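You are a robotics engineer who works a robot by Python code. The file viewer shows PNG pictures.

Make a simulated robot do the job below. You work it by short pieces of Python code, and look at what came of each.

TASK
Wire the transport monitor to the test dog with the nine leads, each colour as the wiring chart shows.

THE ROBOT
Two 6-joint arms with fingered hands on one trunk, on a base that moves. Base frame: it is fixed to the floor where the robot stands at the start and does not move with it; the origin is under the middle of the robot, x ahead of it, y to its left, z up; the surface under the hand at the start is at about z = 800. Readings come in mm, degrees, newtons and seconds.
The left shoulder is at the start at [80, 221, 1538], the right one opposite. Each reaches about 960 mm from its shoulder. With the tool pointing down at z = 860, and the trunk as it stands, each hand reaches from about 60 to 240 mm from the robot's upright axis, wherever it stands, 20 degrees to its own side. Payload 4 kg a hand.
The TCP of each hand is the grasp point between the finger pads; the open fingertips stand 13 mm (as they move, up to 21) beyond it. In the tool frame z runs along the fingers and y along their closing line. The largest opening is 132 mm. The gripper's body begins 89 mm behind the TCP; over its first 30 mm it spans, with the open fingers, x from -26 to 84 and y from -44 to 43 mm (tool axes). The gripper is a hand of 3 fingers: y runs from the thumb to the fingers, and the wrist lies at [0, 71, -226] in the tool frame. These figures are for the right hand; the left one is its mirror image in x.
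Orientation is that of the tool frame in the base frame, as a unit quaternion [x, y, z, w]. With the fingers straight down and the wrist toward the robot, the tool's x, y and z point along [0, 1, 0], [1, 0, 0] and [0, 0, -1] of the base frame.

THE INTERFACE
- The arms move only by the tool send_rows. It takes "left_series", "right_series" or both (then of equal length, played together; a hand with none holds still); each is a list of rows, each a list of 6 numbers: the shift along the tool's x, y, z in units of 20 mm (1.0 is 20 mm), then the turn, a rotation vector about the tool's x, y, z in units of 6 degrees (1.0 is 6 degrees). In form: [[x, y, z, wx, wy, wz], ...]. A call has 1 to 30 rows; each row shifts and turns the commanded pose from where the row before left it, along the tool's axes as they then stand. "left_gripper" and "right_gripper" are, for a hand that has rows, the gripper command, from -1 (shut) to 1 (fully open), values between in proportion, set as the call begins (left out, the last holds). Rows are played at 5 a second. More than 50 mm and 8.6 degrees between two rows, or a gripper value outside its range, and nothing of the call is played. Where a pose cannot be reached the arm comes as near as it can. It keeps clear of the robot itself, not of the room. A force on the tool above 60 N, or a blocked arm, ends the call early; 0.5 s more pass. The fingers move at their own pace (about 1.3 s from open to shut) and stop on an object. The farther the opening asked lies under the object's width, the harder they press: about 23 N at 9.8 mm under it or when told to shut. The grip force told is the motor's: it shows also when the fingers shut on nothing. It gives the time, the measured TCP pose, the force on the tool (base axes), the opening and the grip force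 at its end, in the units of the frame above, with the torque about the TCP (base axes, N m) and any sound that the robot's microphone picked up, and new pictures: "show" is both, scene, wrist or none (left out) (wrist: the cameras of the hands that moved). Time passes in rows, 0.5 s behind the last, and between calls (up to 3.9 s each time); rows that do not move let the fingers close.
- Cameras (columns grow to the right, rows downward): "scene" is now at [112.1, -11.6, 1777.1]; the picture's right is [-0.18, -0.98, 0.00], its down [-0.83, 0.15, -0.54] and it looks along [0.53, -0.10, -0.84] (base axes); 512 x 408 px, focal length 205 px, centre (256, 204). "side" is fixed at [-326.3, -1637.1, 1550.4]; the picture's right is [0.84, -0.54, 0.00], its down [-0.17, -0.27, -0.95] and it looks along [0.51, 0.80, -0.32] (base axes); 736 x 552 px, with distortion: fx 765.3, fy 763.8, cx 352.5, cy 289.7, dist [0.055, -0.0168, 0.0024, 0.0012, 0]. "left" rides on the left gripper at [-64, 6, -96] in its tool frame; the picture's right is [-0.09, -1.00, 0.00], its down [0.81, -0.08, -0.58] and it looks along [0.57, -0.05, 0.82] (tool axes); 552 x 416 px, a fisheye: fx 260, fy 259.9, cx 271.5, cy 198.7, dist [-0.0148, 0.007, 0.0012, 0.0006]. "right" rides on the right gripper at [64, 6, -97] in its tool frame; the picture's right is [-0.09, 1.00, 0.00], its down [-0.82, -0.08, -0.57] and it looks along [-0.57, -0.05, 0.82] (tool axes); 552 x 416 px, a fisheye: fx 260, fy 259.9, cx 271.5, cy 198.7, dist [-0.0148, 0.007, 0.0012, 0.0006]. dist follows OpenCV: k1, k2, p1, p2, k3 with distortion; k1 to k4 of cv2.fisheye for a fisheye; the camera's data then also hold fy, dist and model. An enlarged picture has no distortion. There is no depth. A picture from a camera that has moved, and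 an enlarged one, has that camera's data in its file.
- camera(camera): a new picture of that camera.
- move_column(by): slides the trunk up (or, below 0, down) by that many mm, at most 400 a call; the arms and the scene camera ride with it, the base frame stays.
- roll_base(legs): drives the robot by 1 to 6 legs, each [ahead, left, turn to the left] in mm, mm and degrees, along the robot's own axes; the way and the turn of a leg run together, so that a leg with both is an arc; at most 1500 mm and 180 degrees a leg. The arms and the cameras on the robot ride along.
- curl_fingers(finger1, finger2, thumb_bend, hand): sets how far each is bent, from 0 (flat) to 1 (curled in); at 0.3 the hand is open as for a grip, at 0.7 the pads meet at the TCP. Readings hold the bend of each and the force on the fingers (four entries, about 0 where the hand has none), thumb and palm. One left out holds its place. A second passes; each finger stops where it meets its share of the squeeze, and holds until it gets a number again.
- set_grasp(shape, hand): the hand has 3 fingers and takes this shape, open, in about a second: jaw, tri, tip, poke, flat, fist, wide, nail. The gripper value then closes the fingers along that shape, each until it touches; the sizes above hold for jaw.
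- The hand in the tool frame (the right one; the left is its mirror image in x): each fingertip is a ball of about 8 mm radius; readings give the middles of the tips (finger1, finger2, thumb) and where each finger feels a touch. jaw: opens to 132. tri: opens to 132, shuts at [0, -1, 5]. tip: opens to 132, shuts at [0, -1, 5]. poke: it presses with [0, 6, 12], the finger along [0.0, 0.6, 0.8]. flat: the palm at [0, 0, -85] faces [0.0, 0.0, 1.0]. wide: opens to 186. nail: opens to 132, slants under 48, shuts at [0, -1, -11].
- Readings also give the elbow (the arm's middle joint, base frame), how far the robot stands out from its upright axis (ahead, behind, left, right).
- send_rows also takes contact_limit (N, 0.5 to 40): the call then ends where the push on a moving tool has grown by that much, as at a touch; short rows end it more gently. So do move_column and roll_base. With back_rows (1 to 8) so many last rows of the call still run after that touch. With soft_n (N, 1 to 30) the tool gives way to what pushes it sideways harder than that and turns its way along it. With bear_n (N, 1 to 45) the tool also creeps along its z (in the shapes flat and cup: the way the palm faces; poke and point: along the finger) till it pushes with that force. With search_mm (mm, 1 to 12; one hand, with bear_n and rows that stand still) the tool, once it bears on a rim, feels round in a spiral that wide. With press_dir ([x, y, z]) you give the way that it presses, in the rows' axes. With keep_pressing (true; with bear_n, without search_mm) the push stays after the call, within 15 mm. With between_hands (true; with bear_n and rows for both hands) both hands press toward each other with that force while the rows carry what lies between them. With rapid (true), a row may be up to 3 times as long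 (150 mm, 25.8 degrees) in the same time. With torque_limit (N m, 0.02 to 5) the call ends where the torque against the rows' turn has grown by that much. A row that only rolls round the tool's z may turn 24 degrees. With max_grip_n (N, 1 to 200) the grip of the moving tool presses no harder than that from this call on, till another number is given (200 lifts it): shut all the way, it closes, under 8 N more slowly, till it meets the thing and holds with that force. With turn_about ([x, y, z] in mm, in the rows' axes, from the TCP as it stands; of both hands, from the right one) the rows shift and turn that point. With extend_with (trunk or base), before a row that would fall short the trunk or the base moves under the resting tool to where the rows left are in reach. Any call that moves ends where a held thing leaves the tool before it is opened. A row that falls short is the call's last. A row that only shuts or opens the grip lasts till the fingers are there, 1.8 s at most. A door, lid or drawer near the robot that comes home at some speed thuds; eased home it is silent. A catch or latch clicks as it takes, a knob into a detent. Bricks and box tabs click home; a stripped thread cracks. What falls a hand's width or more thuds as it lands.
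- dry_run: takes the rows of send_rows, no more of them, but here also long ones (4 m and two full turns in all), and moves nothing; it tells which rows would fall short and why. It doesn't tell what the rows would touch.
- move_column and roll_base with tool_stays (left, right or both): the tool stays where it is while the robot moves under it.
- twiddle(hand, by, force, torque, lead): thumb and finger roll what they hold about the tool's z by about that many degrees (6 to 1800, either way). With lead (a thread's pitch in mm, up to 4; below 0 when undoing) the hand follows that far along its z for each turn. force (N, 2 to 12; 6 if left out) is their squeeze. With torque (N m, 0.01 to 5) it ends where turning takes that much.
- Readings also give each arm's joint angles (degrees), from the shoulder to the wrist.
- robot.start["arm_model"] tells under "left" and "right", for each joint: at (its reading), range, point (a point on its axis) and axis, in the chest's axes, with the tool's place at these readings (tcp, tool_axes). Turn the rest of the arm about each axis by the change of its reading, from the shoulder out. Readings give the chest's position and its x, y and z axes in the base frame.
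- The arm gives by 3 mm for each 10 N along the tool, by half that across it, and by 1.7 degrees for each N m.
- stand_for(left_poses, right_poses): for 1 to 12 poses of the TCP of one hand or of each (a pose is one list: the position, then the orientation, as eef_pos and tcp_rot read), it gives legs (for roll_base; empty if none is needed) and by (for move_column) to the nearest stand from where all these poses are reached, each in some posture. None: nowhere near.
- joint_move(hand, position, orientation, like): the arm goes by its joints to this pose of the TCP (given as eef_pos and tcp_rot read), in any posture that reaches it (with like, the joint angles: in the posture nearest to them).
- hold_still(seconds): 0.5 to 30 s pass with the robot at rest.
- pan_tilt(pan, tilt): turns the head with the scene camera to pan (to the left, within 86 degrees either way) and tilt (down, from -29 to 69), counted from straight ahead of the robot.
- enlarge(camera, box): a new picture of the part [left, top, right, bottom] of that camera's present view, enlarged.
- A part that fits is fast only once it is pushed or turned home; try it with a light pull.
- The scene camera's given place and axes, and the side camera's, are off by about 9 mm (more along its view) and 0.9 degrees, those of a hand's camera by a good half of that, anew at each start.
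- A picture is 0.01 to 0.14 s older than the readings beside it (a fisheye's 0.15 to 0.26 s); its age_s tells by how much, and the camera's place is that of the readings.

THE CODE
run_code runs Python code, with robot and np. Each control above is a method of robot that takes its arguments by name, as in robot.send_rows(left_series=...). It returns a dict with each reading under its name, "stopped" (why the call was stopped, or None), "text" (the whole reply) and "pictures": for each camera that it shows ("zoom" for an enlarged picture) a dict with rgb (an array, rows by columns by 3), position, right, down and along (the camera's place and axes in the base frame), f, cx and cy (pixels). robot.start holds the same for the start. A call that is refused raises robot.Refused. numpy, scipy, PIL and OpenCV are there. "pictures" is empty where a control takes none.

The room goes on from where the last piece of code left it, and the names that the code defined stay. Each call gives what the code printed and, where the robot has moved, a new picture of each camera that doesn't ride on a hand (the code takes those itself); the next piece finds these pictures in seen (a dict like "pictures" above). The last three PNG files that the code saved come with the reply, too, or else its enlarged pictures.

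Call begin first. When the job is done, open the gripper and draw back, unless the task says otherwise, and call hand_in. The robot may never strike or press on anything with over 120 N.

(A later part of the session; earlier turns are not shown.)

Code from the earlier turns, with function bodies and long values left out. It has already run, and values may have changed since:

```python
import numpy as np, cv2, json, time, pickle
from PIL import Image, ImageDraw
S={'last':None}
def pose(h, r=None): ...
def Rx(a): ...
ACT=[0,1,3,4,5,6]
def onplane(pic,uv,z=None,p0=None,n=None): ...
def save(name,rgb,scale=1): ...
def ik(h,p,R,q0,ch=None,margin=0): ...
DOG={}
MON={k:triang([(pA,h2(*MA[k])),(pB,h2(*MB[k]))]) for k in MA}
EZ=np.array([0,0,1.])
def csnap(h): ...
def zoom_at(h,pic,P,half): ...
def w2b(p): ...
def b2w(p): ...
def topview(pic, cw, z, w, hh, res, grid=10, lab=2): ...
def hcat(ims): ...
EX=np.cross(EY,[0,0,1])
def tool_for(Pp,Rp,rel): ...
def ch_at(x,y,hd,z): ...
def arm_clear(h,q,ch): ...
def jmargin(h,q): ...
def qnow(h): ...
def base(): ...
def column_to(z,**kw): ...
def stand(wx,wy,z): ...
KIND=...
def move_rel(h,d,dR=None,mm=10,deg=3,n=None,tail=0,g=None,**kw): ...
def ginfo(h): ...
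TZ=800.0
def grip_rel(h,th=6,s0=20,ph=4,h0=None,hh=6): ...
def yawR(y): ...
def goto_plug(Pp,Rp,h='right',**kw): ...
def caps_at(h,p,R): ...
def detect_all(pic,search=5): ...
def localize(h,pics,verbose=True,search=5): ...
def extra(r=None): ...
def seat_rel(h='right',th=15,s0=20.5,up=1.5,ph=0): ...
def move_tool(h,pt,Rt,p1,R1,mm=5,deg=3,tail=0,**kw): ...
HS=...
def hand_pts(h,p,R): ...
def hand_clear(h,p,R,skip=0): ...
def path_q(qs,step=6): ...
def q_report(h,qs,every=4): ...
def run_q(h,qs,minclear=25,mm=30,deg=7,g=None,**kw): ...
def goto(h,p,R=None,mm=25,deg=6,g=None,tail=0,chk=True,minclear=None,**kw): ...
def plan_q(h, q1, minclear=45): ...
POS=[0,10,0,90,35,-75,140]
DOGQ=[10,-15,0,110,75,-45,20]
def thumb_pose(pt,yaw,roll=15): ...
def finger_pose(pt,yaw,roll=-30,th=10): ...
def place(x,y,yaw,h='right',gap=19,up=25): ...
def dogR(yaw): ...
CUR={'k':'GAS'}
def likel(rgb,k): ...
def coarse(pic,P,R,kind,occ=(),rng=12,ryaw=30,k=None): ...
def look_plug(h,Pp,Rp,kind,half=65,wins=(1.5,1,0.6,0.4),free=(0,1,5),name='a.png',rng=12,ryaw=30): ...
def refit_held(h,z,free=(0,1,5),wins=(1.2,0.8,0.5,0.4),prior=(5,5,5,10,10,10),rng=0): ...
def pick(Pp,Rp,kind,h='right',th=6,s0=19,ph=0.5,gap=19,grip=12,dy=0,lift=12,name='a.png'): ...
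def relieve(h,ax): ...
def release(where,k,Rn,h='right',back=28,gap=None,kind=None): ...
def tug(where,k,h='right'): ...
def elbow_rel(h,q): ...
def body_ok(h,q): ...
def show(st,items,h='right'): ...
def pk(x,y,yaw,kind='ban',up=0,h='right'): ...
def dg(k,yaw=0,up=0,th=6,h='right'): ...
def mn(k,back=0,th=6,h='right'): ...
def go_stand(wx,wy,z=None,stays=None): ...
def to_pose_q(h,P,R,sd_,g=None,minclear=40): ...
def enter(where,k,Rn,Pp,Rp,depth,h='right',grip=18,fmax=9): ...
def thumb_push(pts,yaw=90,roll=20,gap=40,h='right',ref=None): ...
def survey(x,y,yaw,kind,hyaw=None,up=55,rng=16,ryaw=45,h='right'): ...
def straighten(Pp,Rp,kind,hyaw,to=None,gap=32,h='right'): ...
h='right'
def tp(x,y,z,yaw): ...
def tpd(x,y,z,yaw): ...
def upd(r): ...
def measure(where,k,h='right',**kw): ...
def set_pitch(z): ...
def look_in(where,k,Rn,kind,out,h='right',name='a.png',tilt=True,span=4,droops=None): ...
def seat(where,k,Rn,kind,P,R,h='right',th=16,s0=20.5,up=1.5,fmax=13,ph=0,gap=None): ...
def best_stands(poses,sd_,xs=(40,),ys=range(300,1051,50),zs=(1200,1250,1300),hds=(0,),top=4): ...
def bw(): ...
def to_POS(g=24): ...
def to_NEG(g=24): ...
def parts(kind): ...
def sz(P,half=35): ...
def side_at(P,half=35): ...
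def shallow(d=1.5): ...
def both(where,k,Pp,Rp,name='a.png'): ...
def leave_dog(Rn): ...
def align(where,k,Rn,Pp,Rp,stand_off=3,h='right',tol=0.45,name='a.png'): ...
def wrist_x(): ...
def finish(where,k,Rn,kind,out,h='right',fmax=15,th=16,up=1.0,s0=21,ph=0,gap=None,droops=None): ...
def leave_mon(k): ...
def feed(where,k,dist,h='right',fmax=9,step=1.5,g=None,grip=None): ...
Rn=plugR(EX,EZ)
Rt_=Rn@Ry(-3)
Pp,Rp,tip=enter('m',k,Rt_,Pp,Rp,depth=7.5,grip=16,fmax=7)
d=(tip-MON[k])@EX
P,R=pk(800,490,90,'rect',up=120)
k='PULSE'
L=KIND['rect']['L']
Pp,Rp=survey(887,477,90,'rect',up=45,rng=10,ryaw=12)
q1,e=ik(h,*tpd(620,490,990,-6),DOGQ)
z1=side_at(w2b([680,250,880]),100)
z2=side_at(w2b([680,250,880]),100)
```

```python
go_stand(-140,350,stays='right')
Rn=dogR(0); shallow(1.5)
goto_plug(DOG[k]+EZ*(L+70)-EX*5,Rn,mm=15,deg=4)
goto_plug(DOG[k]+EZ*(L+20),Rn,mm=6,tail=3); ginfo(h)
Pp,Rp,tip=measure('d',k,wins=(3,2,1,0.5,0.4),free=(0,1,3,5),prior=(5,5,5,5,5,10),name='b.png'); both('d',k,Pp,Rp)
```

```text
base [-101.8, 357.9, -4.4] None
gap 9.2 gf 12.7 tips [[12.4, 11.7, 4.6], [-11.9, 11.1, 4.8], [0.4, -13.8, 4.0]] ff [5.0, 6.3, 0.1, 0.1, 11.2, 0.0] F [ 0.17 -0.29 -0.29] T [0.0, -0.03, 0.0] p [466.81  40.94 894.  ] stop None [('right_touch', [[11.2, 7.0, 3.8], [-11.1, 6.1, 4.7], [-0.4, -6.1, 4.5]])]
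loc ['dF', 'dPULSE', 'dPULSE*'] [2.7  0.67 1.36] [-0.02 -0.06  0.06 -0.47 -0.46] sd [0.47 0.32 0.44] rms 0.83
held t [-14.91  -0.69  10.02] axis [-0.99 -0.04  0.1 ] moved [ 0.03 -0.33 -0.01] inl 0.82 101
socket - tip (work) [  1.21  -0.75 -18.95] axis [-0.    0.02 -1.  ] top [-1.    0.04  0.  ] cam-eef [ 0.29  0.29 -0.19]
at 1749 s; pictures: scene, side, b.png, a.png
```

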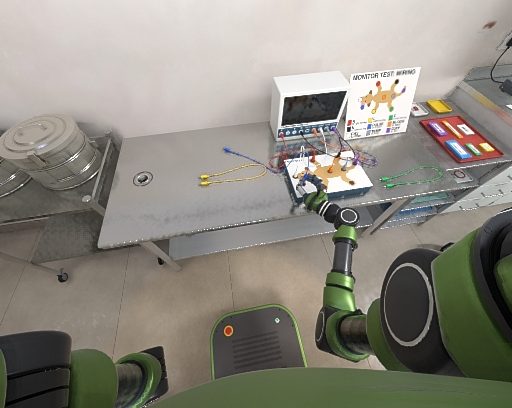

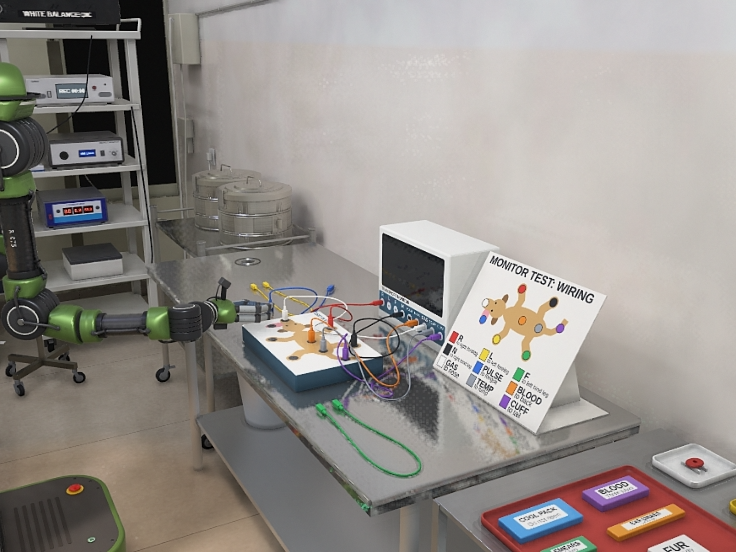

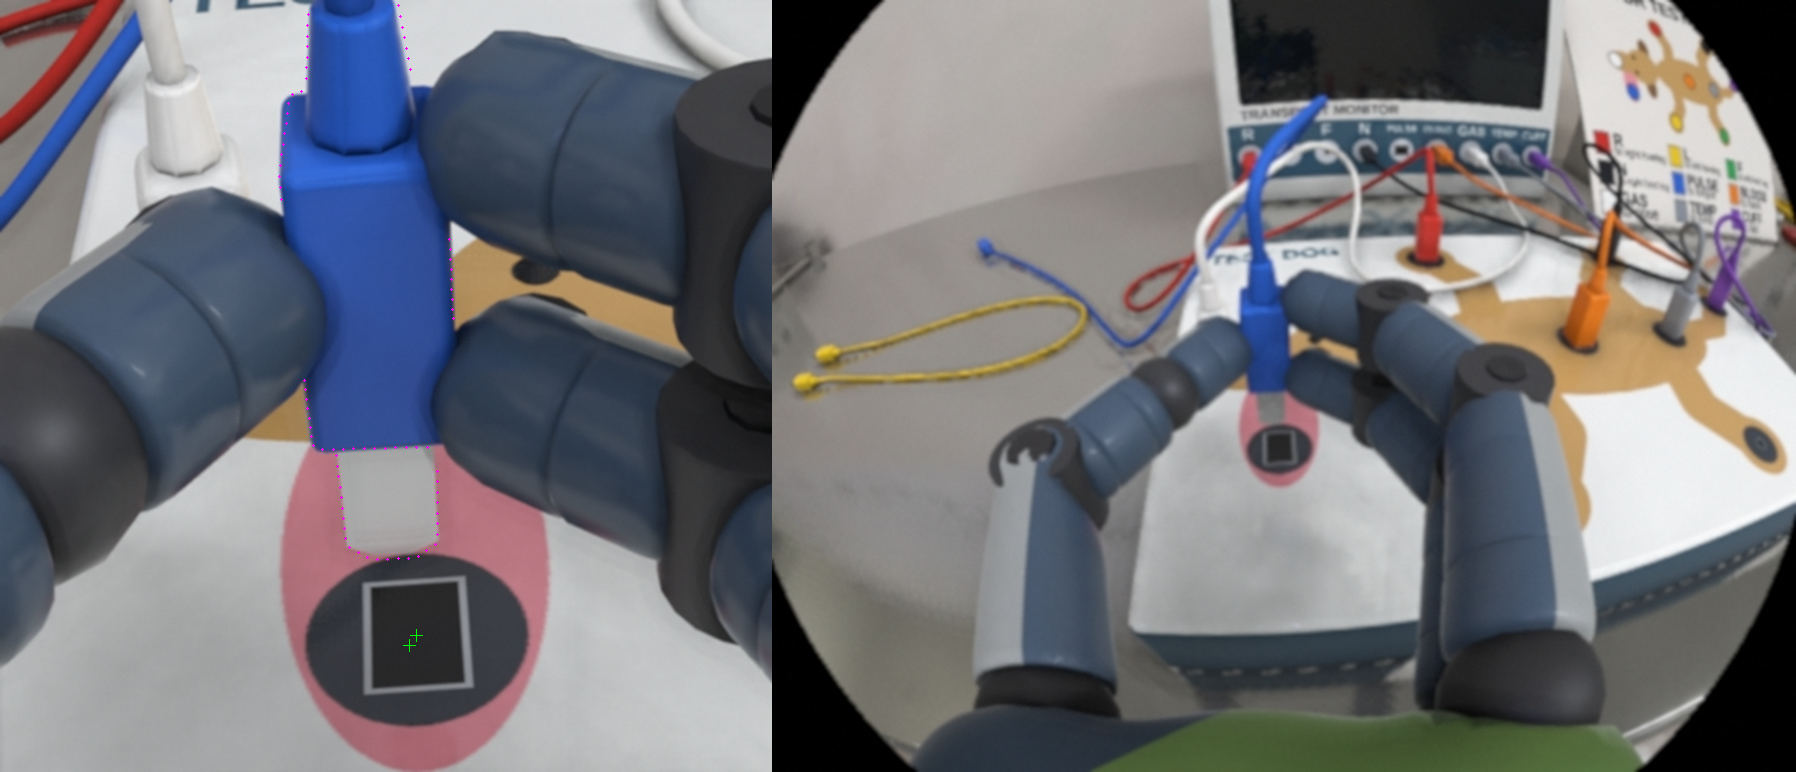

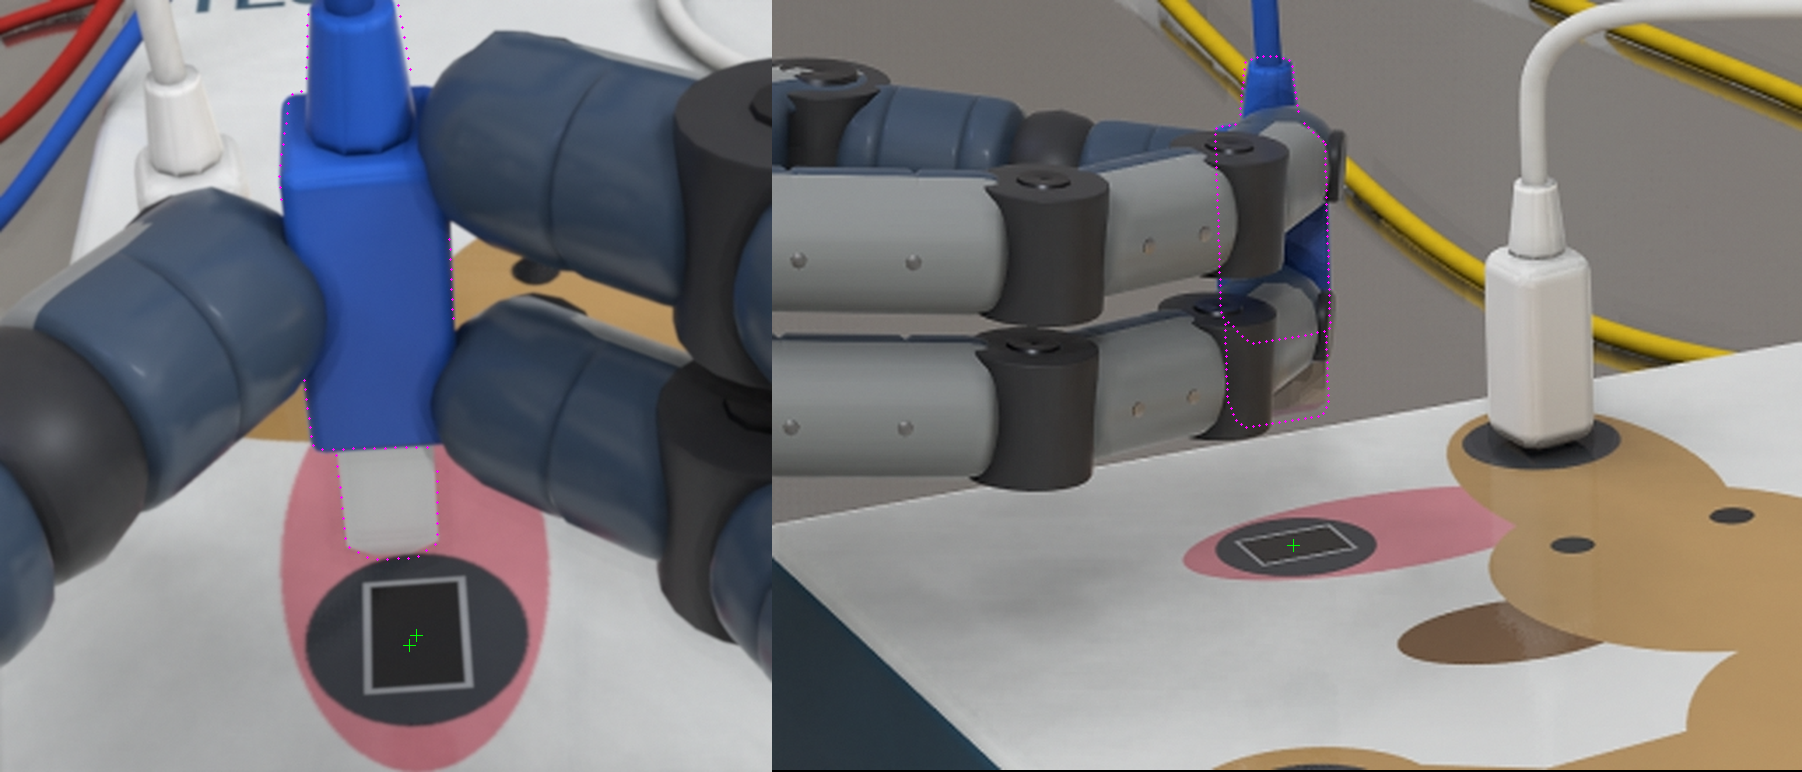

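```python
Pp,Rp,tip=enter('d',k,Rn,Pp,Rp,depth=6.5,grip=14,fmax=7); Image.open('a.png').save('b.png')
d=(tip-DOG[k])@-EZ
if d>5: out=finish('d',k,Rn,'rect',out=L-d,fmax=22)
```

```text
loc ['dPULSE*'] [ 2.86 -0.16  2.5 ] [-0.01 -0.07 -0.01  0.    0.  ] sd [1.52 0.31 1.6 ] rms 1.02
held t [-14.9   -0.7   10.02] axis [-0.99 -0.04  0.1 ] moved [ 0.01 -0.02 -0.  ] inl 0.82 102
socket - tip (work) [-0.85  0.22 -2.07] axis [ 0.  0. -1.] top [-1.  0. -0.] cam-eef [-0.12  1.19 -0.91]
loc ['dPULSE*'] [2.28 0.68 2.07] [ 0.01 -0.06  0.01  0.    0.  ] sd [1.32 0.31 1.39] rms 0.85
held t [-14.9   -0.71  10.02] axis [-0.99 -0.04  0.1 ] moved [-0.   -0.01  0.  ] inl 0.81 102
socket - tip (work) [-0.01 -0.43 -2.51] axis [ 0. -0. -1.] top [-1.  0. -0.] cam-eef [0.77 0.1  0.45]
feed (mm, axial N, side N) [(1.5, -0.0, 0.5), (3.0, -0.1, 0.3), (4.5, 0.4, 0.3), (6.0, 1.2, 0.3), (6.0, 0.7, 0.5)]
loc ['dPULSE*'] [2.74 0.1  2.7 ] [-0.   -0.07 -0.    0.    0.  ] sd [1.59 0.3  1.6 ] rms 1.03
held t [-15.05  -1.08  10.05] axis [-0.99 -0.04  0.1 ] moved [-0.15 -0.37  0.03] inl 0.8 105
socket - tip (work) [0.47 0.27 2.32] axis [ 0.   -0.01 -1.  ] top [-1.  0. -0.] cam-eef [-1.21  0.86  0.37]
feed (mm, axial N, side N) [(1.5, 2.7, 0.9), (3.0, 3.3, 0.4), (4.5, 4.5, 0.8), (6.0, 3.7, 1.3), (6.2, 3.4, 1.5)]
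gap 9.5 gf 14.4 tips [[11.0, 12.4, 3.7], [-12.3, 11.2, 4.6], [0.4, -13.8, 4.0]] ff [6.9, 5.7, 0.0, 0.0, 14.1, 0.1] F [-0.28  1.43  3.41] T [0.02, -0.03, 0.03] p [467.82  38.62 866.8 ] stop None [('right_touch', [[11.8, 6.4, 3.2], [-10.5, 4.6, 4.4], [-0.1, -7.1, 4.1]])]
no discs
held t [-14.31  -1.33   9.98] axis [-0.99 -0.05  0.15] moved [ 0.74 -0.24 -0.07] inl 0.87 105
socket - tip (work) [2.47 1.59 9.05] axis [ 0.05  0.   -1.  ] top [-1.    0.   -0.05] cam-eef [-2.72 -0.2  -1.6 ]
loc ['dF', 'dPULSE*', 'dGAS*'] [1.82 1.16 2.63] [ 0.05 -0.12  0.04  0.16  0.  ] sd [0.36 0.29 0.47] rms 0.83
[(0, 0.81, 6.7)]
stands off 6.67 side 0.4 roll 2 droop 0 yaw -0.3 inl 0.81
loc ['dF', 'dPULSE*', 'dGAS*'] [2.24 1.37 1.49] [ 0.02 -0.03  0.04 -0.07 -0.1 ] sd [0.29 0.28 0.41] rms 0.7
gap 18.2 gf 0.0 tips [[11.8, 16.3, 5.2], [-12.0, 16.8, 4.9], [0.0, -17.9, 3.6]] ff [0.0, 0.0, 0.0, 0.0, 0.1, 0.0] F [-0.05 -0.27 -0.15] T [-0.01, -0.03, -0.02] p [473.1   40.19 873.8 ] stop None []
gap 9.0 gf 20.1 tips [[12.2, 10.9, 3.9], [-11.4, 13.1, 4.5], [0.2, -10.4, 3.8]] ff [7.8, 8.9, 0.1, 0.1, 16.6, 0.0] F [ 0.42 -0.18  0.22] T [-0.04, -0.03, -0.02] p [473.31  40.1  873.8 ] stop None [('right_touch', [[7.1, 7.9, 4.6], [-10.4, 8.2, 4.5], [0.3, -4.7, 4.1]])]
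NOTE ['heard: snap']
feed (mm, axial N, side N) [(1.5, 1.6, 0.7), (3.0, 5.5, 1.3), (4.5, 7.0, 1.5), (6.0, 7.9, 1.5), (7.5, 9.0, 1.5), (9.0, 10.1, 1.4), (10.5, 11.9, 1.1), (12.0, 10.9, 1.6), (13.5, 10.7, 1.3), 'snap', (15.0, 14.4, 2.0), (16.5, 16.4, 1.8)]
gap 9.1 gf 20.1 tips [[12.2, 10.9, 3.9], [-11.8, 12.5, 4.7], [0.2, -10.4, 3.8]] ff [13.0, 10.7, 0.1, 0.1, 19.5, 0.1] F [ 1.6  -0.76 16.37] T [-0.1, -0.07, -0.01] p [471.28  40.33 866.9 ] stop None [('right_touch', [[8.2, 6.9, 4.3], [-10.7, 6.7, 4.0], [0.0, -5.1, 4.5]])]
loc ['dF', 'dPULSE*', 'dGAS*'] [1.39 1.11 1.83] [ 0.03 -0.06  0.04  0.02 -0.02] sd [0.31 0.29 0.43] rms 0.6
[(0, 0.78, -0.4)]
stands off -0.37 side 0.39 roll 4 droop 0 yaw -1.1 inl 0.78
sounds [(1785.3, ['heard: snap'])]
at 1796 s; pictures: scene, side, b.png, a.png
```

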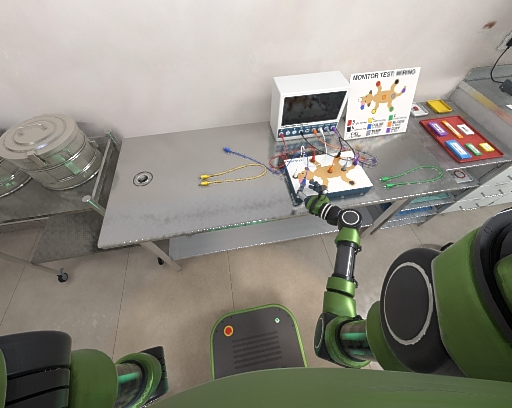

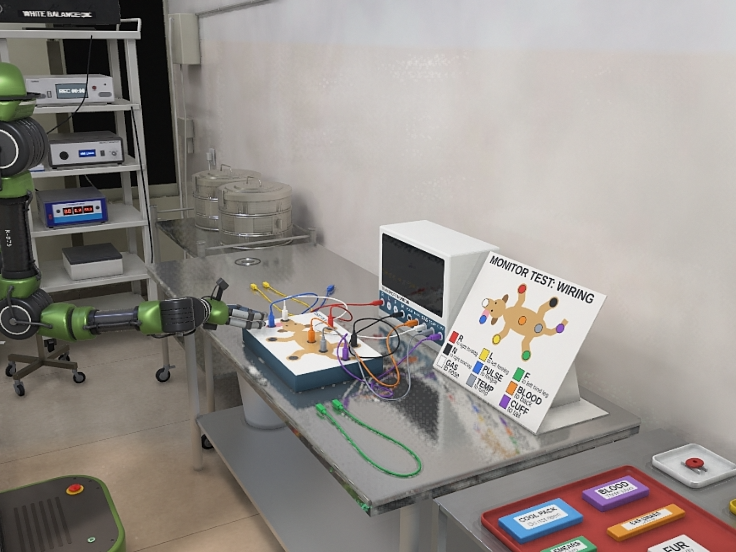

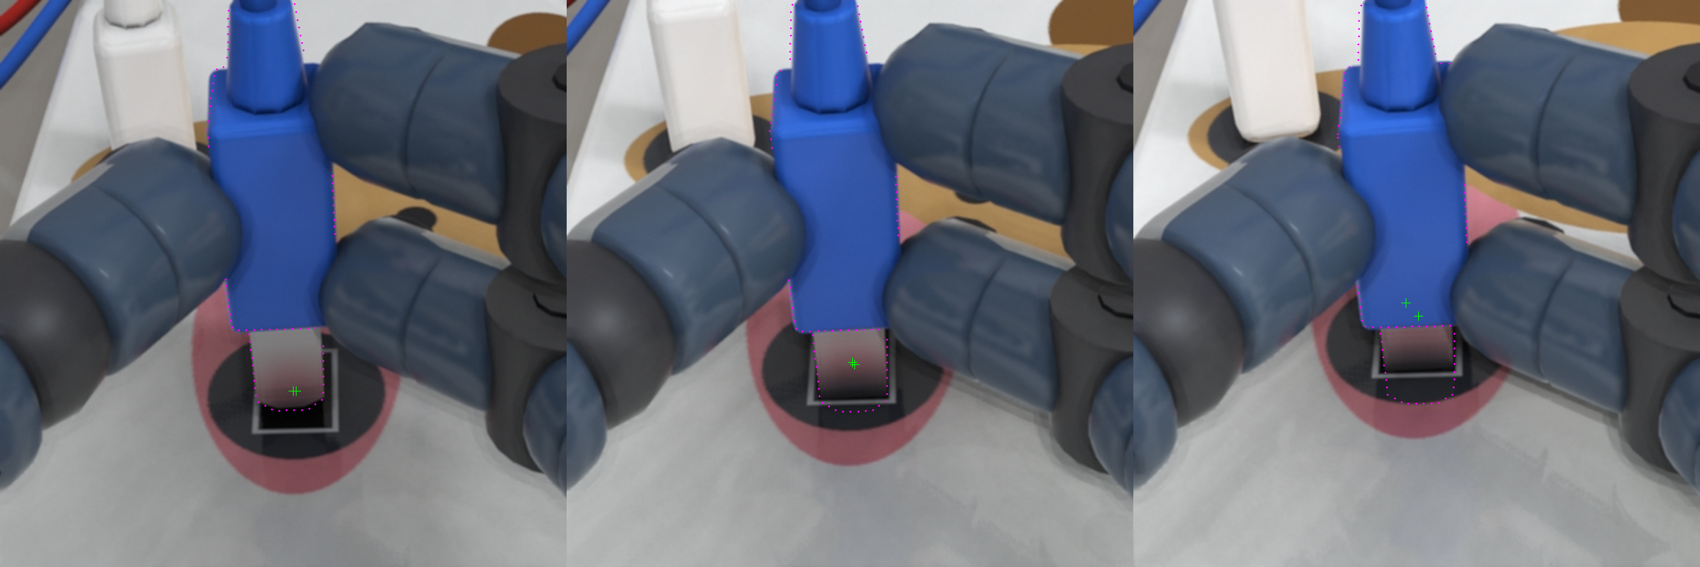

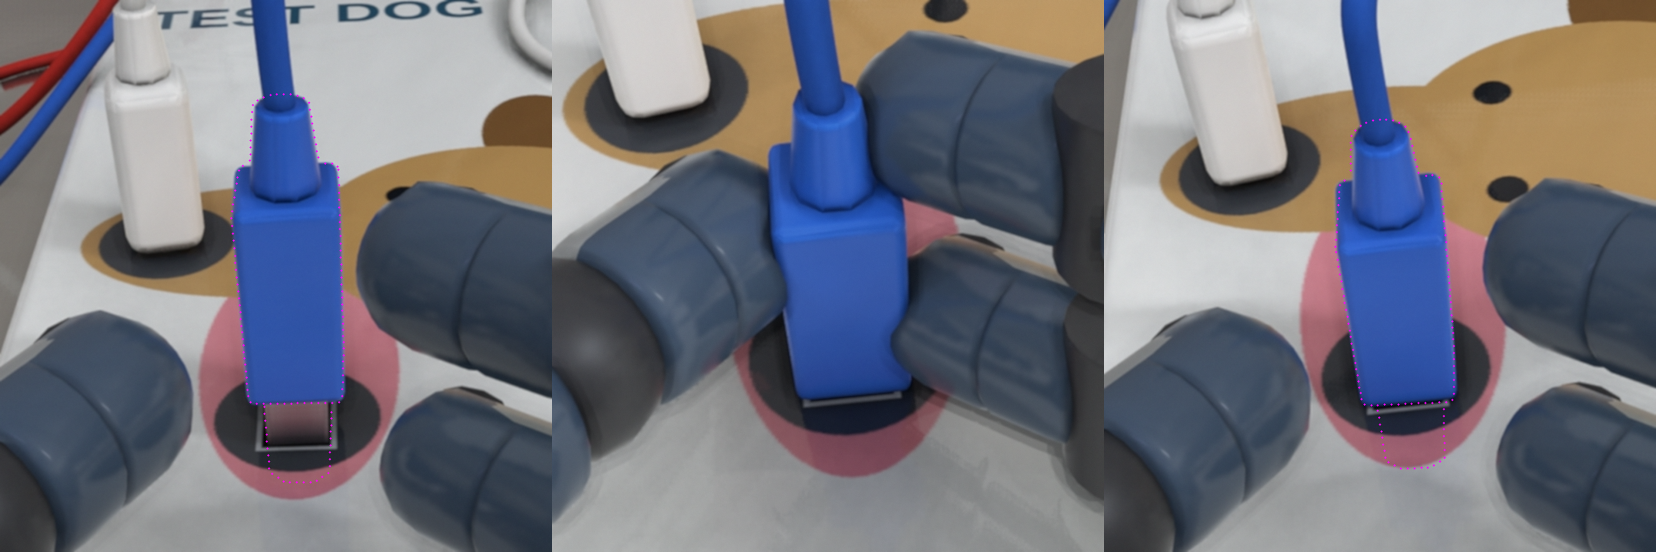

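```python
move_rel(h,Rn[:,2]*15+EZ*30,mm=8); move_rel(h,EZ*90,mm=15,tail=1)
sc=robot.camera(camera='scene')['pictures']['scene']; topview(sc,(700,200),802,800,600,0.8,50,2).save('c.png')
zs=side_at(w2b([700,200,830]),80); save('b.png',zs['rgb'],1.4)
lk=likel(zs['rgb'],'PULSE'); m=cv2.erode((lk>0.5).astype(np.uint8),np.ones((11,11),np.uint8)); n,lab,st_,cen=cv2.connectedComponentsWithStats(m)
print([(b2w(onplane(zs,c,z=806)).round(),s[4]) for c,s in zip(cen[1:],st_[1:])])
to_NEG()
```

```text
[(array([790., 347., 806.]), np.int32(81)), (array([529., 174., 806.]), np.int32(664))]
plan clear 138
q [ -32.7   24.8    0.   118.9  -20.1 -107.1 -152. ] min clear 136
at 1811 s; pictures: scene, side, c.png, b.png
```

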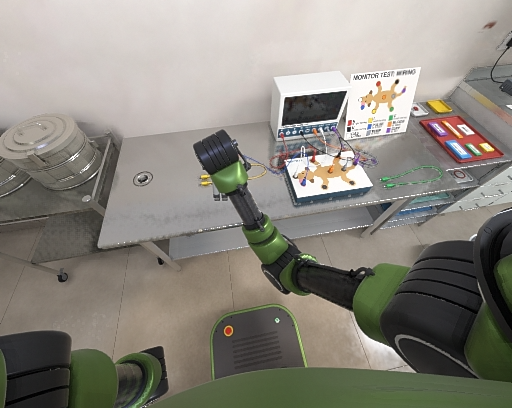

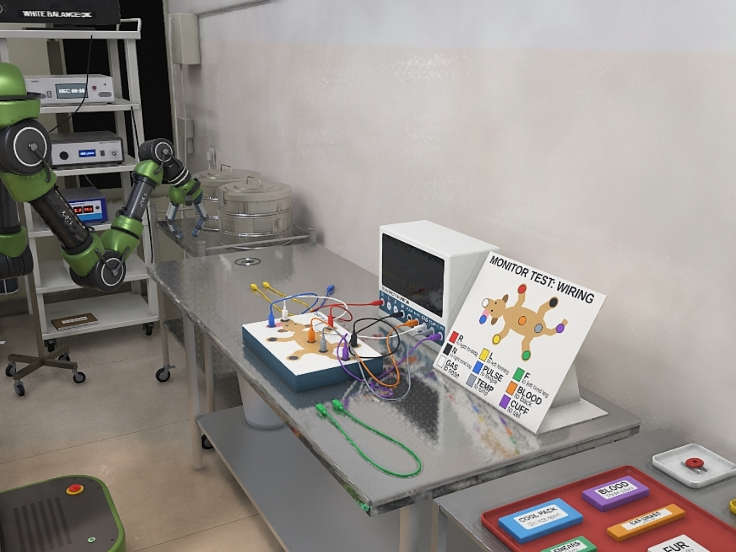

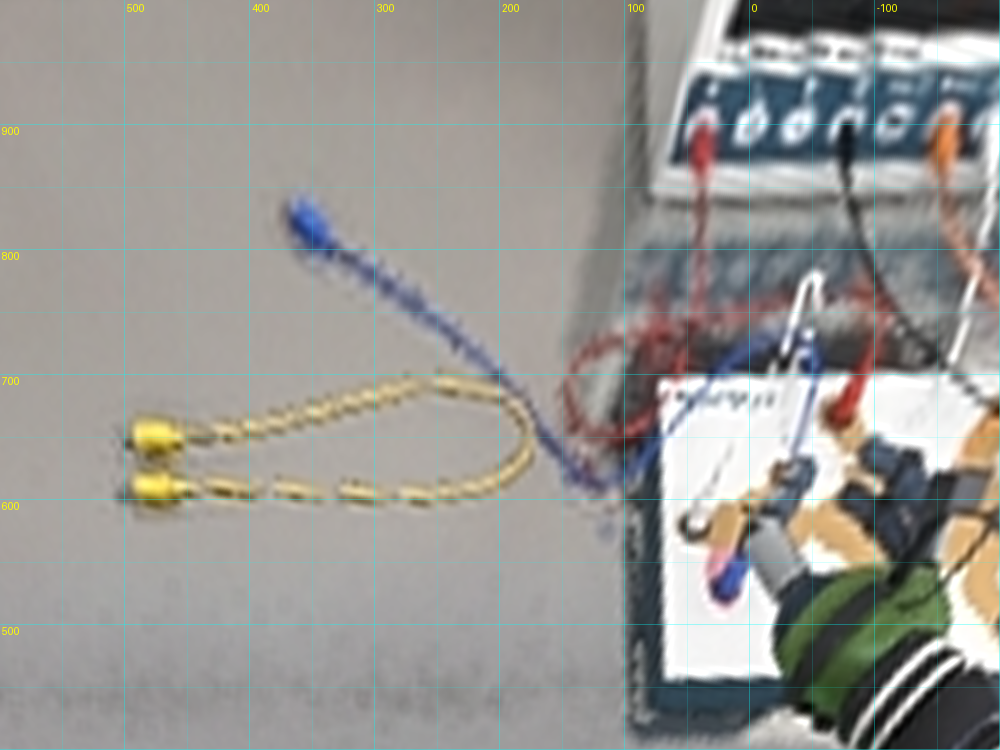

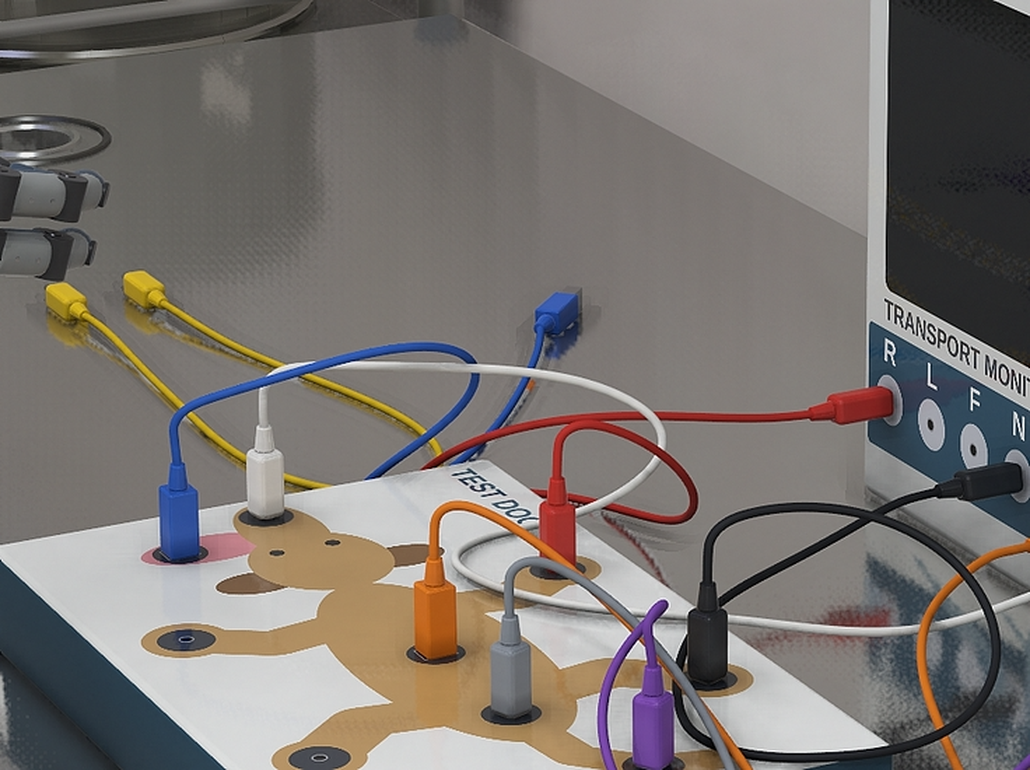

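```python
go_stand(60,420)
P,R=pk(700,280,60,'rect',up=150); goto(h,P,R,tail=2); column_to(1290,tool_stays='right')
pic=csnap(h); z=zoom_at(h,pic,w2b([650,170,802]),120); topview(z,(660,190),802,200,200,0.25,10).save('b.png')
Pp,Rp=survey(799,357,48,'rect',up=55,rng=18,ryaw=30)
```

```text
base [96.4, 417.2, -4.8] None
chest [97.3, 413.6, 1291.0] None
plug [801.64 355.78 806.  ] yaw 43.9 score 0.81 inl 0.95 185 cam-eef [-0.43 -0.75  0.71]
at 1819 s; pictures: scene, side, b.png, a.png
```

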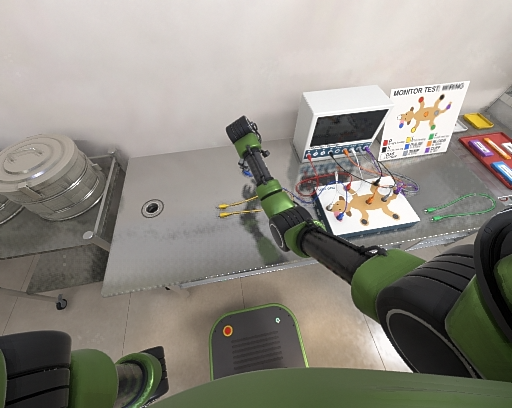

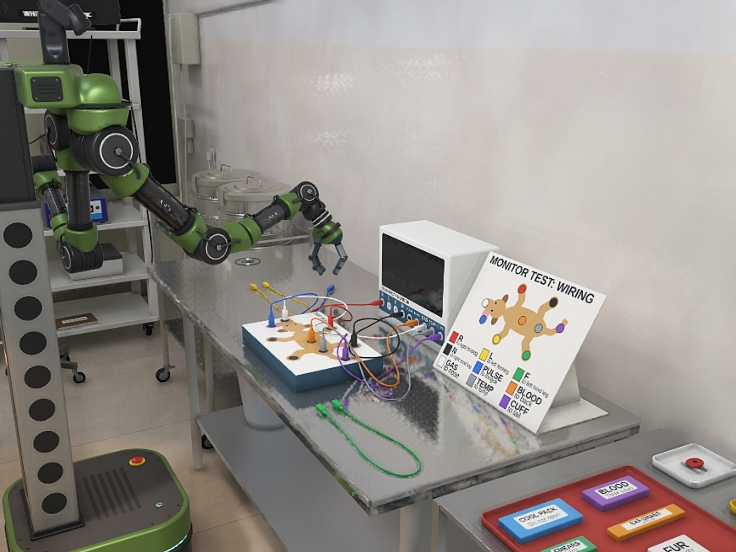

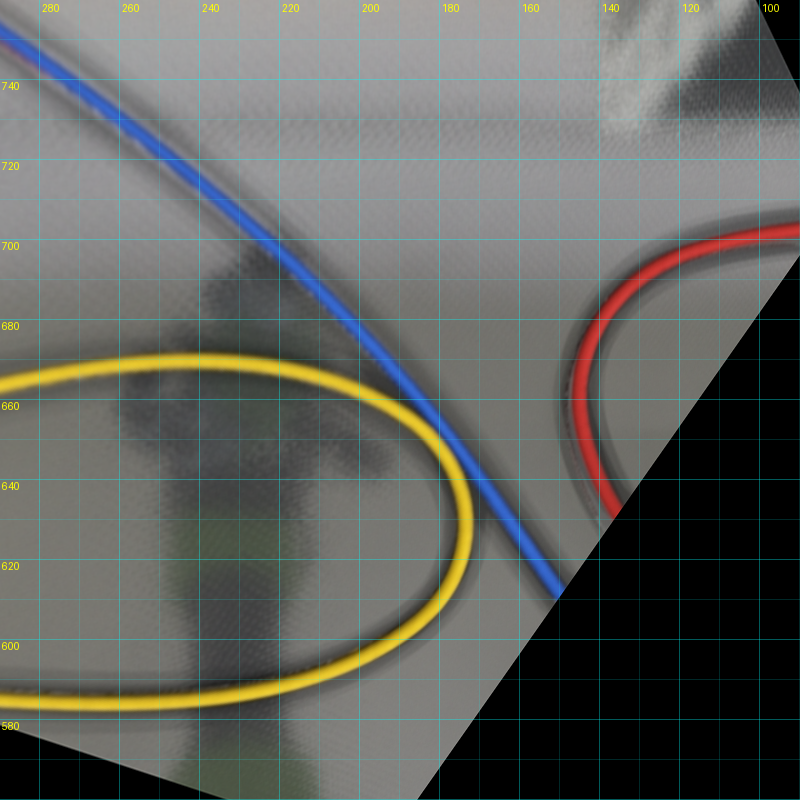

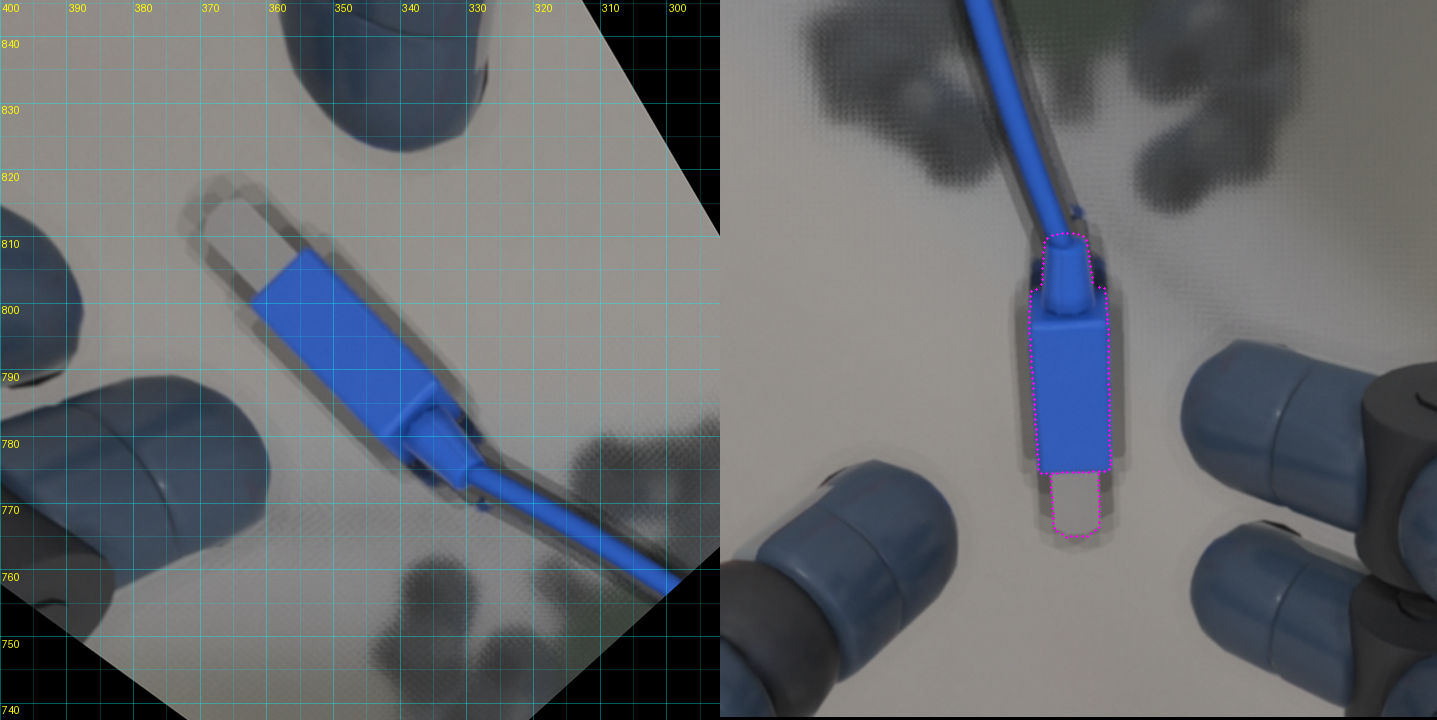

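```python
rel=grip_rel(h,th=6,s0=16,ph=0.5)
for yaw in (30,45,70):
    for ro in (-50,50):
        Rr=yawR(yaw)@Rx(ro); P,R=tool_for(w2b([770,380,826]),Rr,rel)
        pts=hand_pts(h,P,R); low=(pts[:,2]-HS[:,3]-TZ)
        for st in [(60,420,1290),(60,600,1290),(60,250,1290)]:
            ch=ch_at(*stand(*st)); q,e=ik(h,P,R,qnow(h),ch)
            print(yaw,ro,st,np.round(q[ACT]),round(e,1),'margin',round(jmargin(h,q)),'arm',round(arm_clear(h,q,ch)),'low',low.min().round(1),low.argmin())
```

```text
30 -50 (60, 420, 1290) [-36.  41.  36. -89. -92. -74.] 0.1 margin 11 arm 83 low 4.8 3
30 -50 (60, 600, 1290) [-20.  22.  69. -89. -75. -87.] 0.2 margin 40 arm 83 low 4.8 3
30 -50 (60, 250, 1290) [ -47.   62.    2.  -83. -101.  -59.] 86.5 margin -23 arm 121 low 4.8 3
30 50 (60, 420, 1290) [  -4.   57.   25.   11.  -82. -114.] 0.0 margin 0 arm 125 low 5.4 2
30 50 (60, 600, 1290) [  12.   62.   14.   11.  -80. -129.] 56.0 margin -11 arm 127 low 5.4 2
30 50 (60, 250, 1290) [-18.  56.  27.  11. -81. -99.] 26.9 margin 2 arm 120 low 5.4 2
45 -50 (60, 420, 1290) [-35.  27.  61. -90. -75. -84.] 0.0 margin 36 arm 82 low 4.8 3
45 -50 (60, 600, 1290) [-17.  13.  82. -86. -57. -92.] 0.1 margin 47 arm 75 low 4.8 3
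45 -50 (60, 250, 1290) [-47.  57.   9. -91. -87. -61.] 39.0 margin -16 arm 97 low 4.8 3
45 50 (60, 420, 1290) [  -5.   54.   31.   10.  -88. -126.] 27.9 margin 6 arm 132 low 5.4 2
45 50 (60, 600, 1290) [  10.   69.    2.    9.  -76. -143.] 39.8 margin -23 arm 131 low 5.4 2
45 50 (60, 250, 1290) [ -18.   57.   27.   10.  -84. -113.] 58.6 margin 2 arm 122 low 5.4 2
70 -50 (60, 420, 1290) [-28.  13.  82. -84. -44. -94.] 0.1 margin 34 arm 79 low 4.8 3
70 -50 (60, 600, 1290) [  -6.    4.   93.  -71.  -22. -106.] 0.0 margin 12 arm 77 low 4.8 3
70 -50 (60, 250, 1290) [-44.  31.  54. -92. -59. -81.] 0.0 margin 29 arm 82 low 4.8 3
70 50 (60, 420, 1290) [  -7.   57.   29.    8.  -92. -148.] 71.5 margin 4 arm 128 low 5.4 2
70 50 (60, 600, 1290) [   6.   70.    2.    6.  -80. -163.] 74.3 margin -23 arm 121 low 5.4 2
70 50 (60, 250, 1290) [ -20.   59.   27.    9.  -88. -135.] 106.1 margin 2 arm 143 low 5.4 2
at 1819 s; pictures: none, as the robot has not moved
```

```python
import inspect
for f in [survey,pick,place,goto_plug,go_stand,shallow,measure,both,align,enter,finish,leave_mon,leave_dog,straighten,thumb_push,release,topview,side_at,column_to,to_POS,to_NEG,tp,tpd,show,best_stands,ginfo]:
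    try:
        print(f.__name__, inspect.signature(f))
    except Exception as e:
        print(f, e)
print(ginfo())
print(b2w(Pp), Rp)
```

```text
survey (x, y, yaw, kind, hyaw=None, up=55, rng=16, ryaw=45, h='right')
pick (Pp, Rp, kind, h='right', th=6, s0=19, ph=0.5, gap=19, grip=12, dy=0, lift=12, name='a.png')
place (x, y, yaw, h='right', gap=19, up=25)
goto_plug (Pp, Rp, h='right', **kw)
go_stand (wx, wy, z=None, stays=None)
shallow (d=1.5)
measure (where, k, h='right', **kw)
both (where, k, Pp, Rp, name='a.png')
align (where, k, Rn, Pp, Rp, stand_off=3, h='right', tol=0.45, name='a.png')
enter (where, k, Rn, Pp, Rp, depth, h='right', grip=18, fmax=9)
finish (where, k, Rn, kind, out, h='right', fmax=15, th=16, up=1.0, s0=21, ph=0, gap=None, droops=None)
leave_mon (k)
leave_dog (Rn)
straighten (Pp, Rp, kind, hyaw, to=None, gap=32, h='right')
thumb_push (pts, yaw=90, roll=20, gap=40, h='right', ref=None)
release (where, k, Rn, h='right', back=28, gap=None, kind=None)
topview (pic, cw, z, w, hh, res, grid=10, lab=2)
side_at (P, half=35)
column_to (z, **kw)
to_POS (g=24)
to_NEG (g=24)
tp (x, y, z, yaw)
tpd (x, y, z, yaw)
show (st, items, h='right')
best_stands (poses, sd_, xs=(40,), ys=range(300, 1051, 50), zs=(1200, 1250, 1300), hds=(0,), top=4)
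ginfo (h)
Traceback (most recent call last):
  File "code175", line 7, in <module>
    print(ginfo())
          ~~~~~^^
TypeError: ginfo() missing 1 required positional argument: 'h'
at 1819 s; pictures: none, as the robot has not moved
```

```python
import linecache
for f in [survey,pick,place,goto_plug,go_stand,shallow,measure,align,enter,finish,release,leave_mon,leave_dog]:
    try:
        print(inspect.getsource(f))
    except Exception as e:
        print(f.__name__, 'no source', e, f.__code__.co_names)
print(ginfo('right'))
print(b2w(Pp), Rp)
```

```text
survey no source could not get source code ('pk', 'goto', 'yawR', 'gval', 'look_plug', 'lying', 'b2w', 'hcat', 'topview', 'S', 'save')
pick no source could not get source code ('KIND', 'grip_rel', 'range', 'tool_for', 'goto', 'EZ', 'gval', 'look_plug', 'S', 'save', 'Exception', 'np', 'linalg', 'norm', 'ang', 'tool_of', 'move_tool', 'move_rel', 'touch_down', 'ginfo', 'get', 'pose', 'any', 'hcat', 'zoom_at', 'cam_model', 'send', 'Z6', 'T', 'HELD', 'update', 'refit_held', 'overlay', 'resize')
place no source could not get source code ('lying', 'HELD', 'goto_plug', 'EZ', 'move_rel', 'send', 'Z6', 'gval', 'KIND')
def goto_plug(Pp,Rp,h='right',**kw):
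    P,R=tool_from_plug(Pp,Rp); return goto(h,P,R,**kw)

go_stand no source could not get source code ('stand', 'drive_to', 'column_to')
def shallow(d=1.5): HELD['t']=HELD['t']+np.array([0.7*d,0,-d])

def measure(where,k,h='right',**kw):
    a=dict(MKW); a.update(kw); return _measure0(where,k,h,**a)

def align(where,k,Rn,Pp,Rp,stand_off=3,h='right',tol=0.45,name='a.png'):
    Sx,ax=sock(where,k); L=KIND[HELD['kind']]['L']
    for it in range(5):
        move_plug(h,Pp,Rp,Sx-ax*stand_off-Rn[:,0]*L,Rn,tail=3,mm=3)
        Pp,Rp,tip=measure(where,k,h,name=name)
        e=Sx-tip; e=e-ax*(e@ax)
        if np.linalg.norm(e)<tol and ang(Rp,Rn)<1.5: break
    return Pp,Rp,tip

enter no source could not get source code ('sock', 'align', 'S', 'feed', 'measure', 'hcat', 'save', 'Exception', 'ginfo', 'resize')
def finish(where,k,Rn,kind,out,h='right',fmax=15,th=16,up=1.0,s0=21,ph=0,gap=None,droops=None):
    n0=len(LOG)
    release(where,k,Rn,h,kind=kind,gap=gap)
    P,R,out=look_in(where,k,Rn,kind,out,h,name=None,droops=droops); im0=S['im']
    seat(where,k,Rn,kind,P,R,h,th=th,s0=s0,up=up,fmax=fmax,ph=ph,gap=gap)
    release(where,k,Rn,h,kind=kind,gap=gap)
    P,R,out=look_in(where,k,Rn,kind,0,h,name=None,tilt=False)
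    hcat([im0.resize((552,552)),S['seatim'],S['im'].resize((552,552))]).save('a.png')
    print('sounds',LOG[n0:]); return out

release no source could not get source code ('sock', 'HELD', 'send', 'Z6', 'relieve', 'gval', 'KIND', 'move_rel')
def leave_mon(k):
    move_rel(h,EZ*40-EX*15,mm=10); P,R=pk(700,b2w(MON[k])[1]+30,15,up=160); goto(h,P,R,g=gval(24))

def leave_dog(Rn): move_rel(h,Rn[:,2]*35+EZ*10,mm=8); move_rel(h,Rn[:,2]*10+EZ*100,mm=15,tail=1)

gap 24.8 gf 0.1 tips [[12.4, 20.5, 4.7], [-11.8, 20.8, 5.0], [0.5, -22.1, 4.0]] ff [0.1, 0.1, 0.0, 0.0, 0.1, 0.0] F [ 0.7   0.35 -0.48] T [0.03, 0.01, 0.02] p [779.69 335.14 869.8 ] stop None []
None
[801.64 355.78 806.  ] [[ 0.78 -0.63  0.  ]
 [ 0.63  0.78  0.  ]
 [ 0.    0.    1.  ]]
at 1819 s; pictures: none, as the robot has not moved
```

```python
h='right'
Pp,Rp=survey(801.6,355.8,43.9,'rect')
print(b2w(Pp))
```

```text
plug [799.85 354.64 806.  ] yaw 43.6 score 0.81 inl 0.92 183 cam-eef [ 0.73  1.33 -1.59]
[799.85 354.64 806.  ]
at 1820 s; pictures: scene, side, a.png
```

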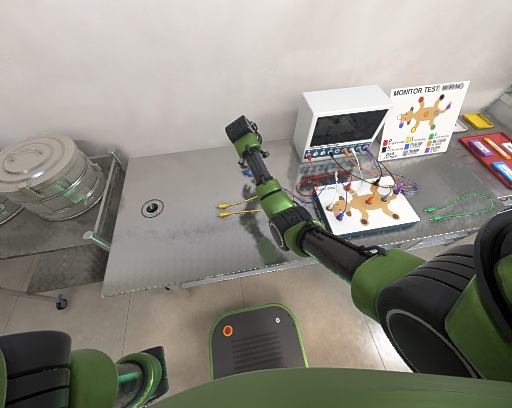

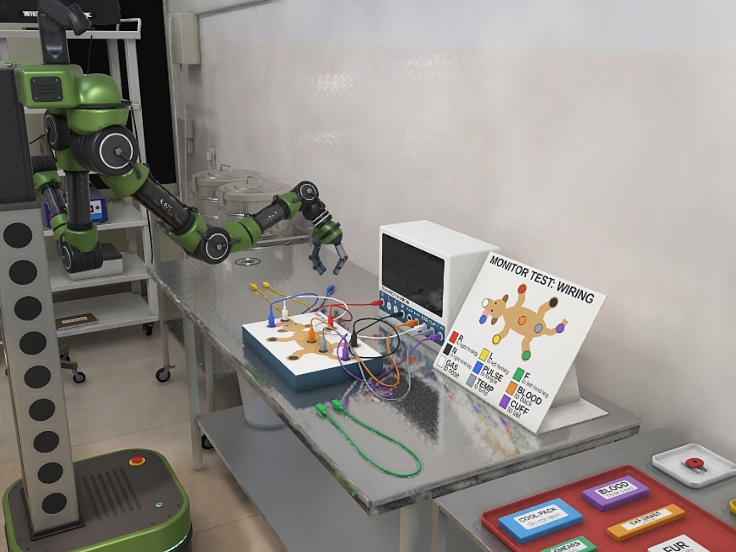

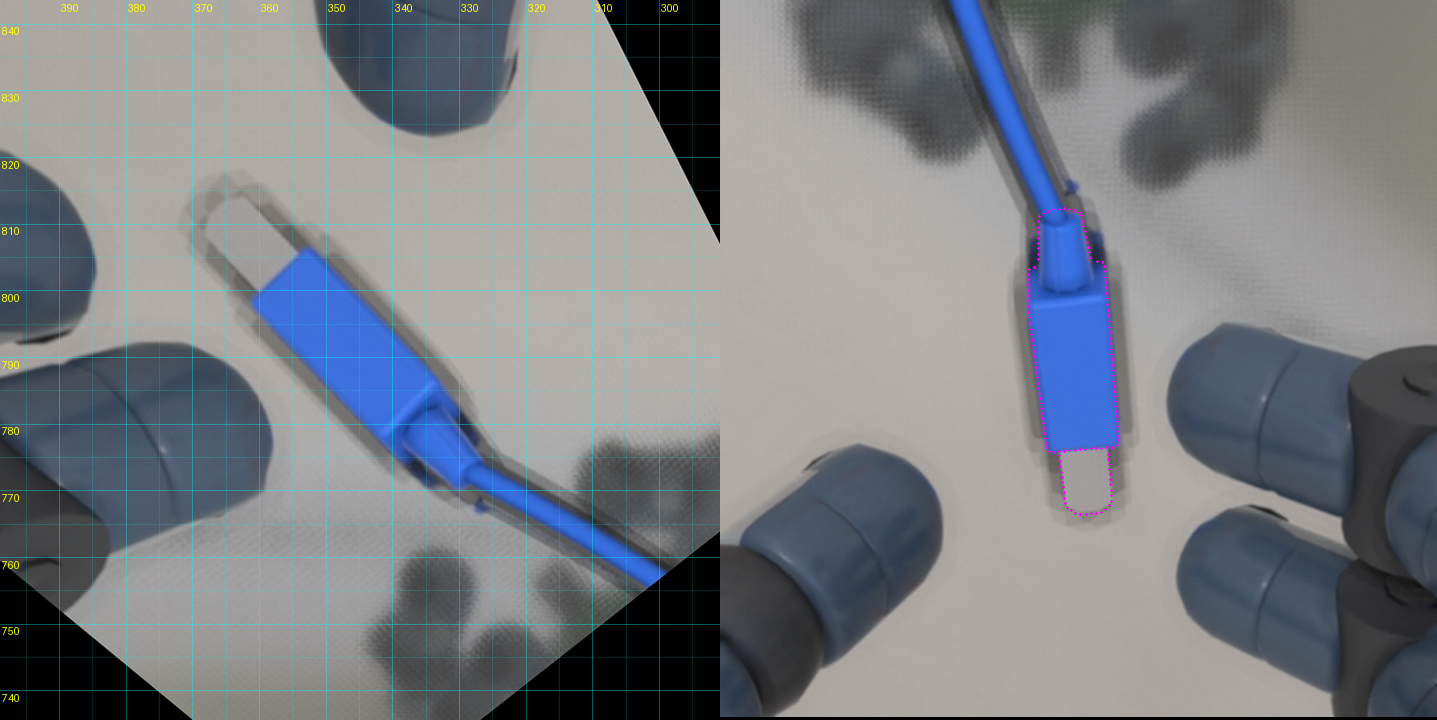

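```python
for kk,v in KIND.items(): print(kk,{a:(b if not hasattr(b,'shape') else b.shape) for a,b in v.items() if a not in ('mesh',)} if isinstance(v,dict) else v)
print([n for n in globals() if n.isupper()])
print(CUR, k, L)
im=side_at(MON['PULSE'],60)
print(type(im))
im.save('a.png')
```

```text
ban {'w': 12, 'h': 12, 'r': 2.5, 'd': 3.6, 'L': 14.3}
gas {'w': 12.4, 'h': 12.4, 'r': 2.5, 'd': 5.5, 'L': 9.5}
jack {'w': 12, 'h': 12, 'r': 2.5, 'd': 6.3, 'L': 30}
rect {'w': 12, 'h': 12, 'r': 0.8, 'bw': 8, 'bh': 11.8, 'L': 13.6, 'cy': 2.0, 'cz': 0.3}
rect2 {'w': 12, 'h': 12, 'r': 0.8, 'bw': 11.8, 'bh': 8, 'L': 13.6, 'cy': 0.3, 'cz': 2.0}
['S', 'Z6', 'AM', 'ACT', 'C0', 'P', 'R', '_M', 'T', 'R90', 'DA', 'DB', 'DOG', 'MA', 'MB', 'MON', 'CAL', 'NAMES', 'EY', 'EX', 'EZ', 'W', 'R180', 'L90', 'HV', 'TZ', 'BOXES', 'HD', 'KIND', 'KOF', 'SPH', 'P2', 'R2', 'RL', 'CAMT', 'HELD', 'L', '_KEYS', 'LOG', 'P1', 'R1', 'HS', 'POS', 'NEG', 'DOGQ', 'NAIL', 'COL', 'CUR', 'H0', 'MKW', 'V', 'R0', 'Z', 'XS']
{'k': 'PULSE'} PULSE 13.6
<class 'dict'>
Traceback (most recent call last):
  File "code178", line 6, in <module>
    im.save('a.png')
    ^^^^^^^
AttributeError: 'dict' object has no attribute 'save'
at 1820 s; pictures: 1799_zoom.png
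```

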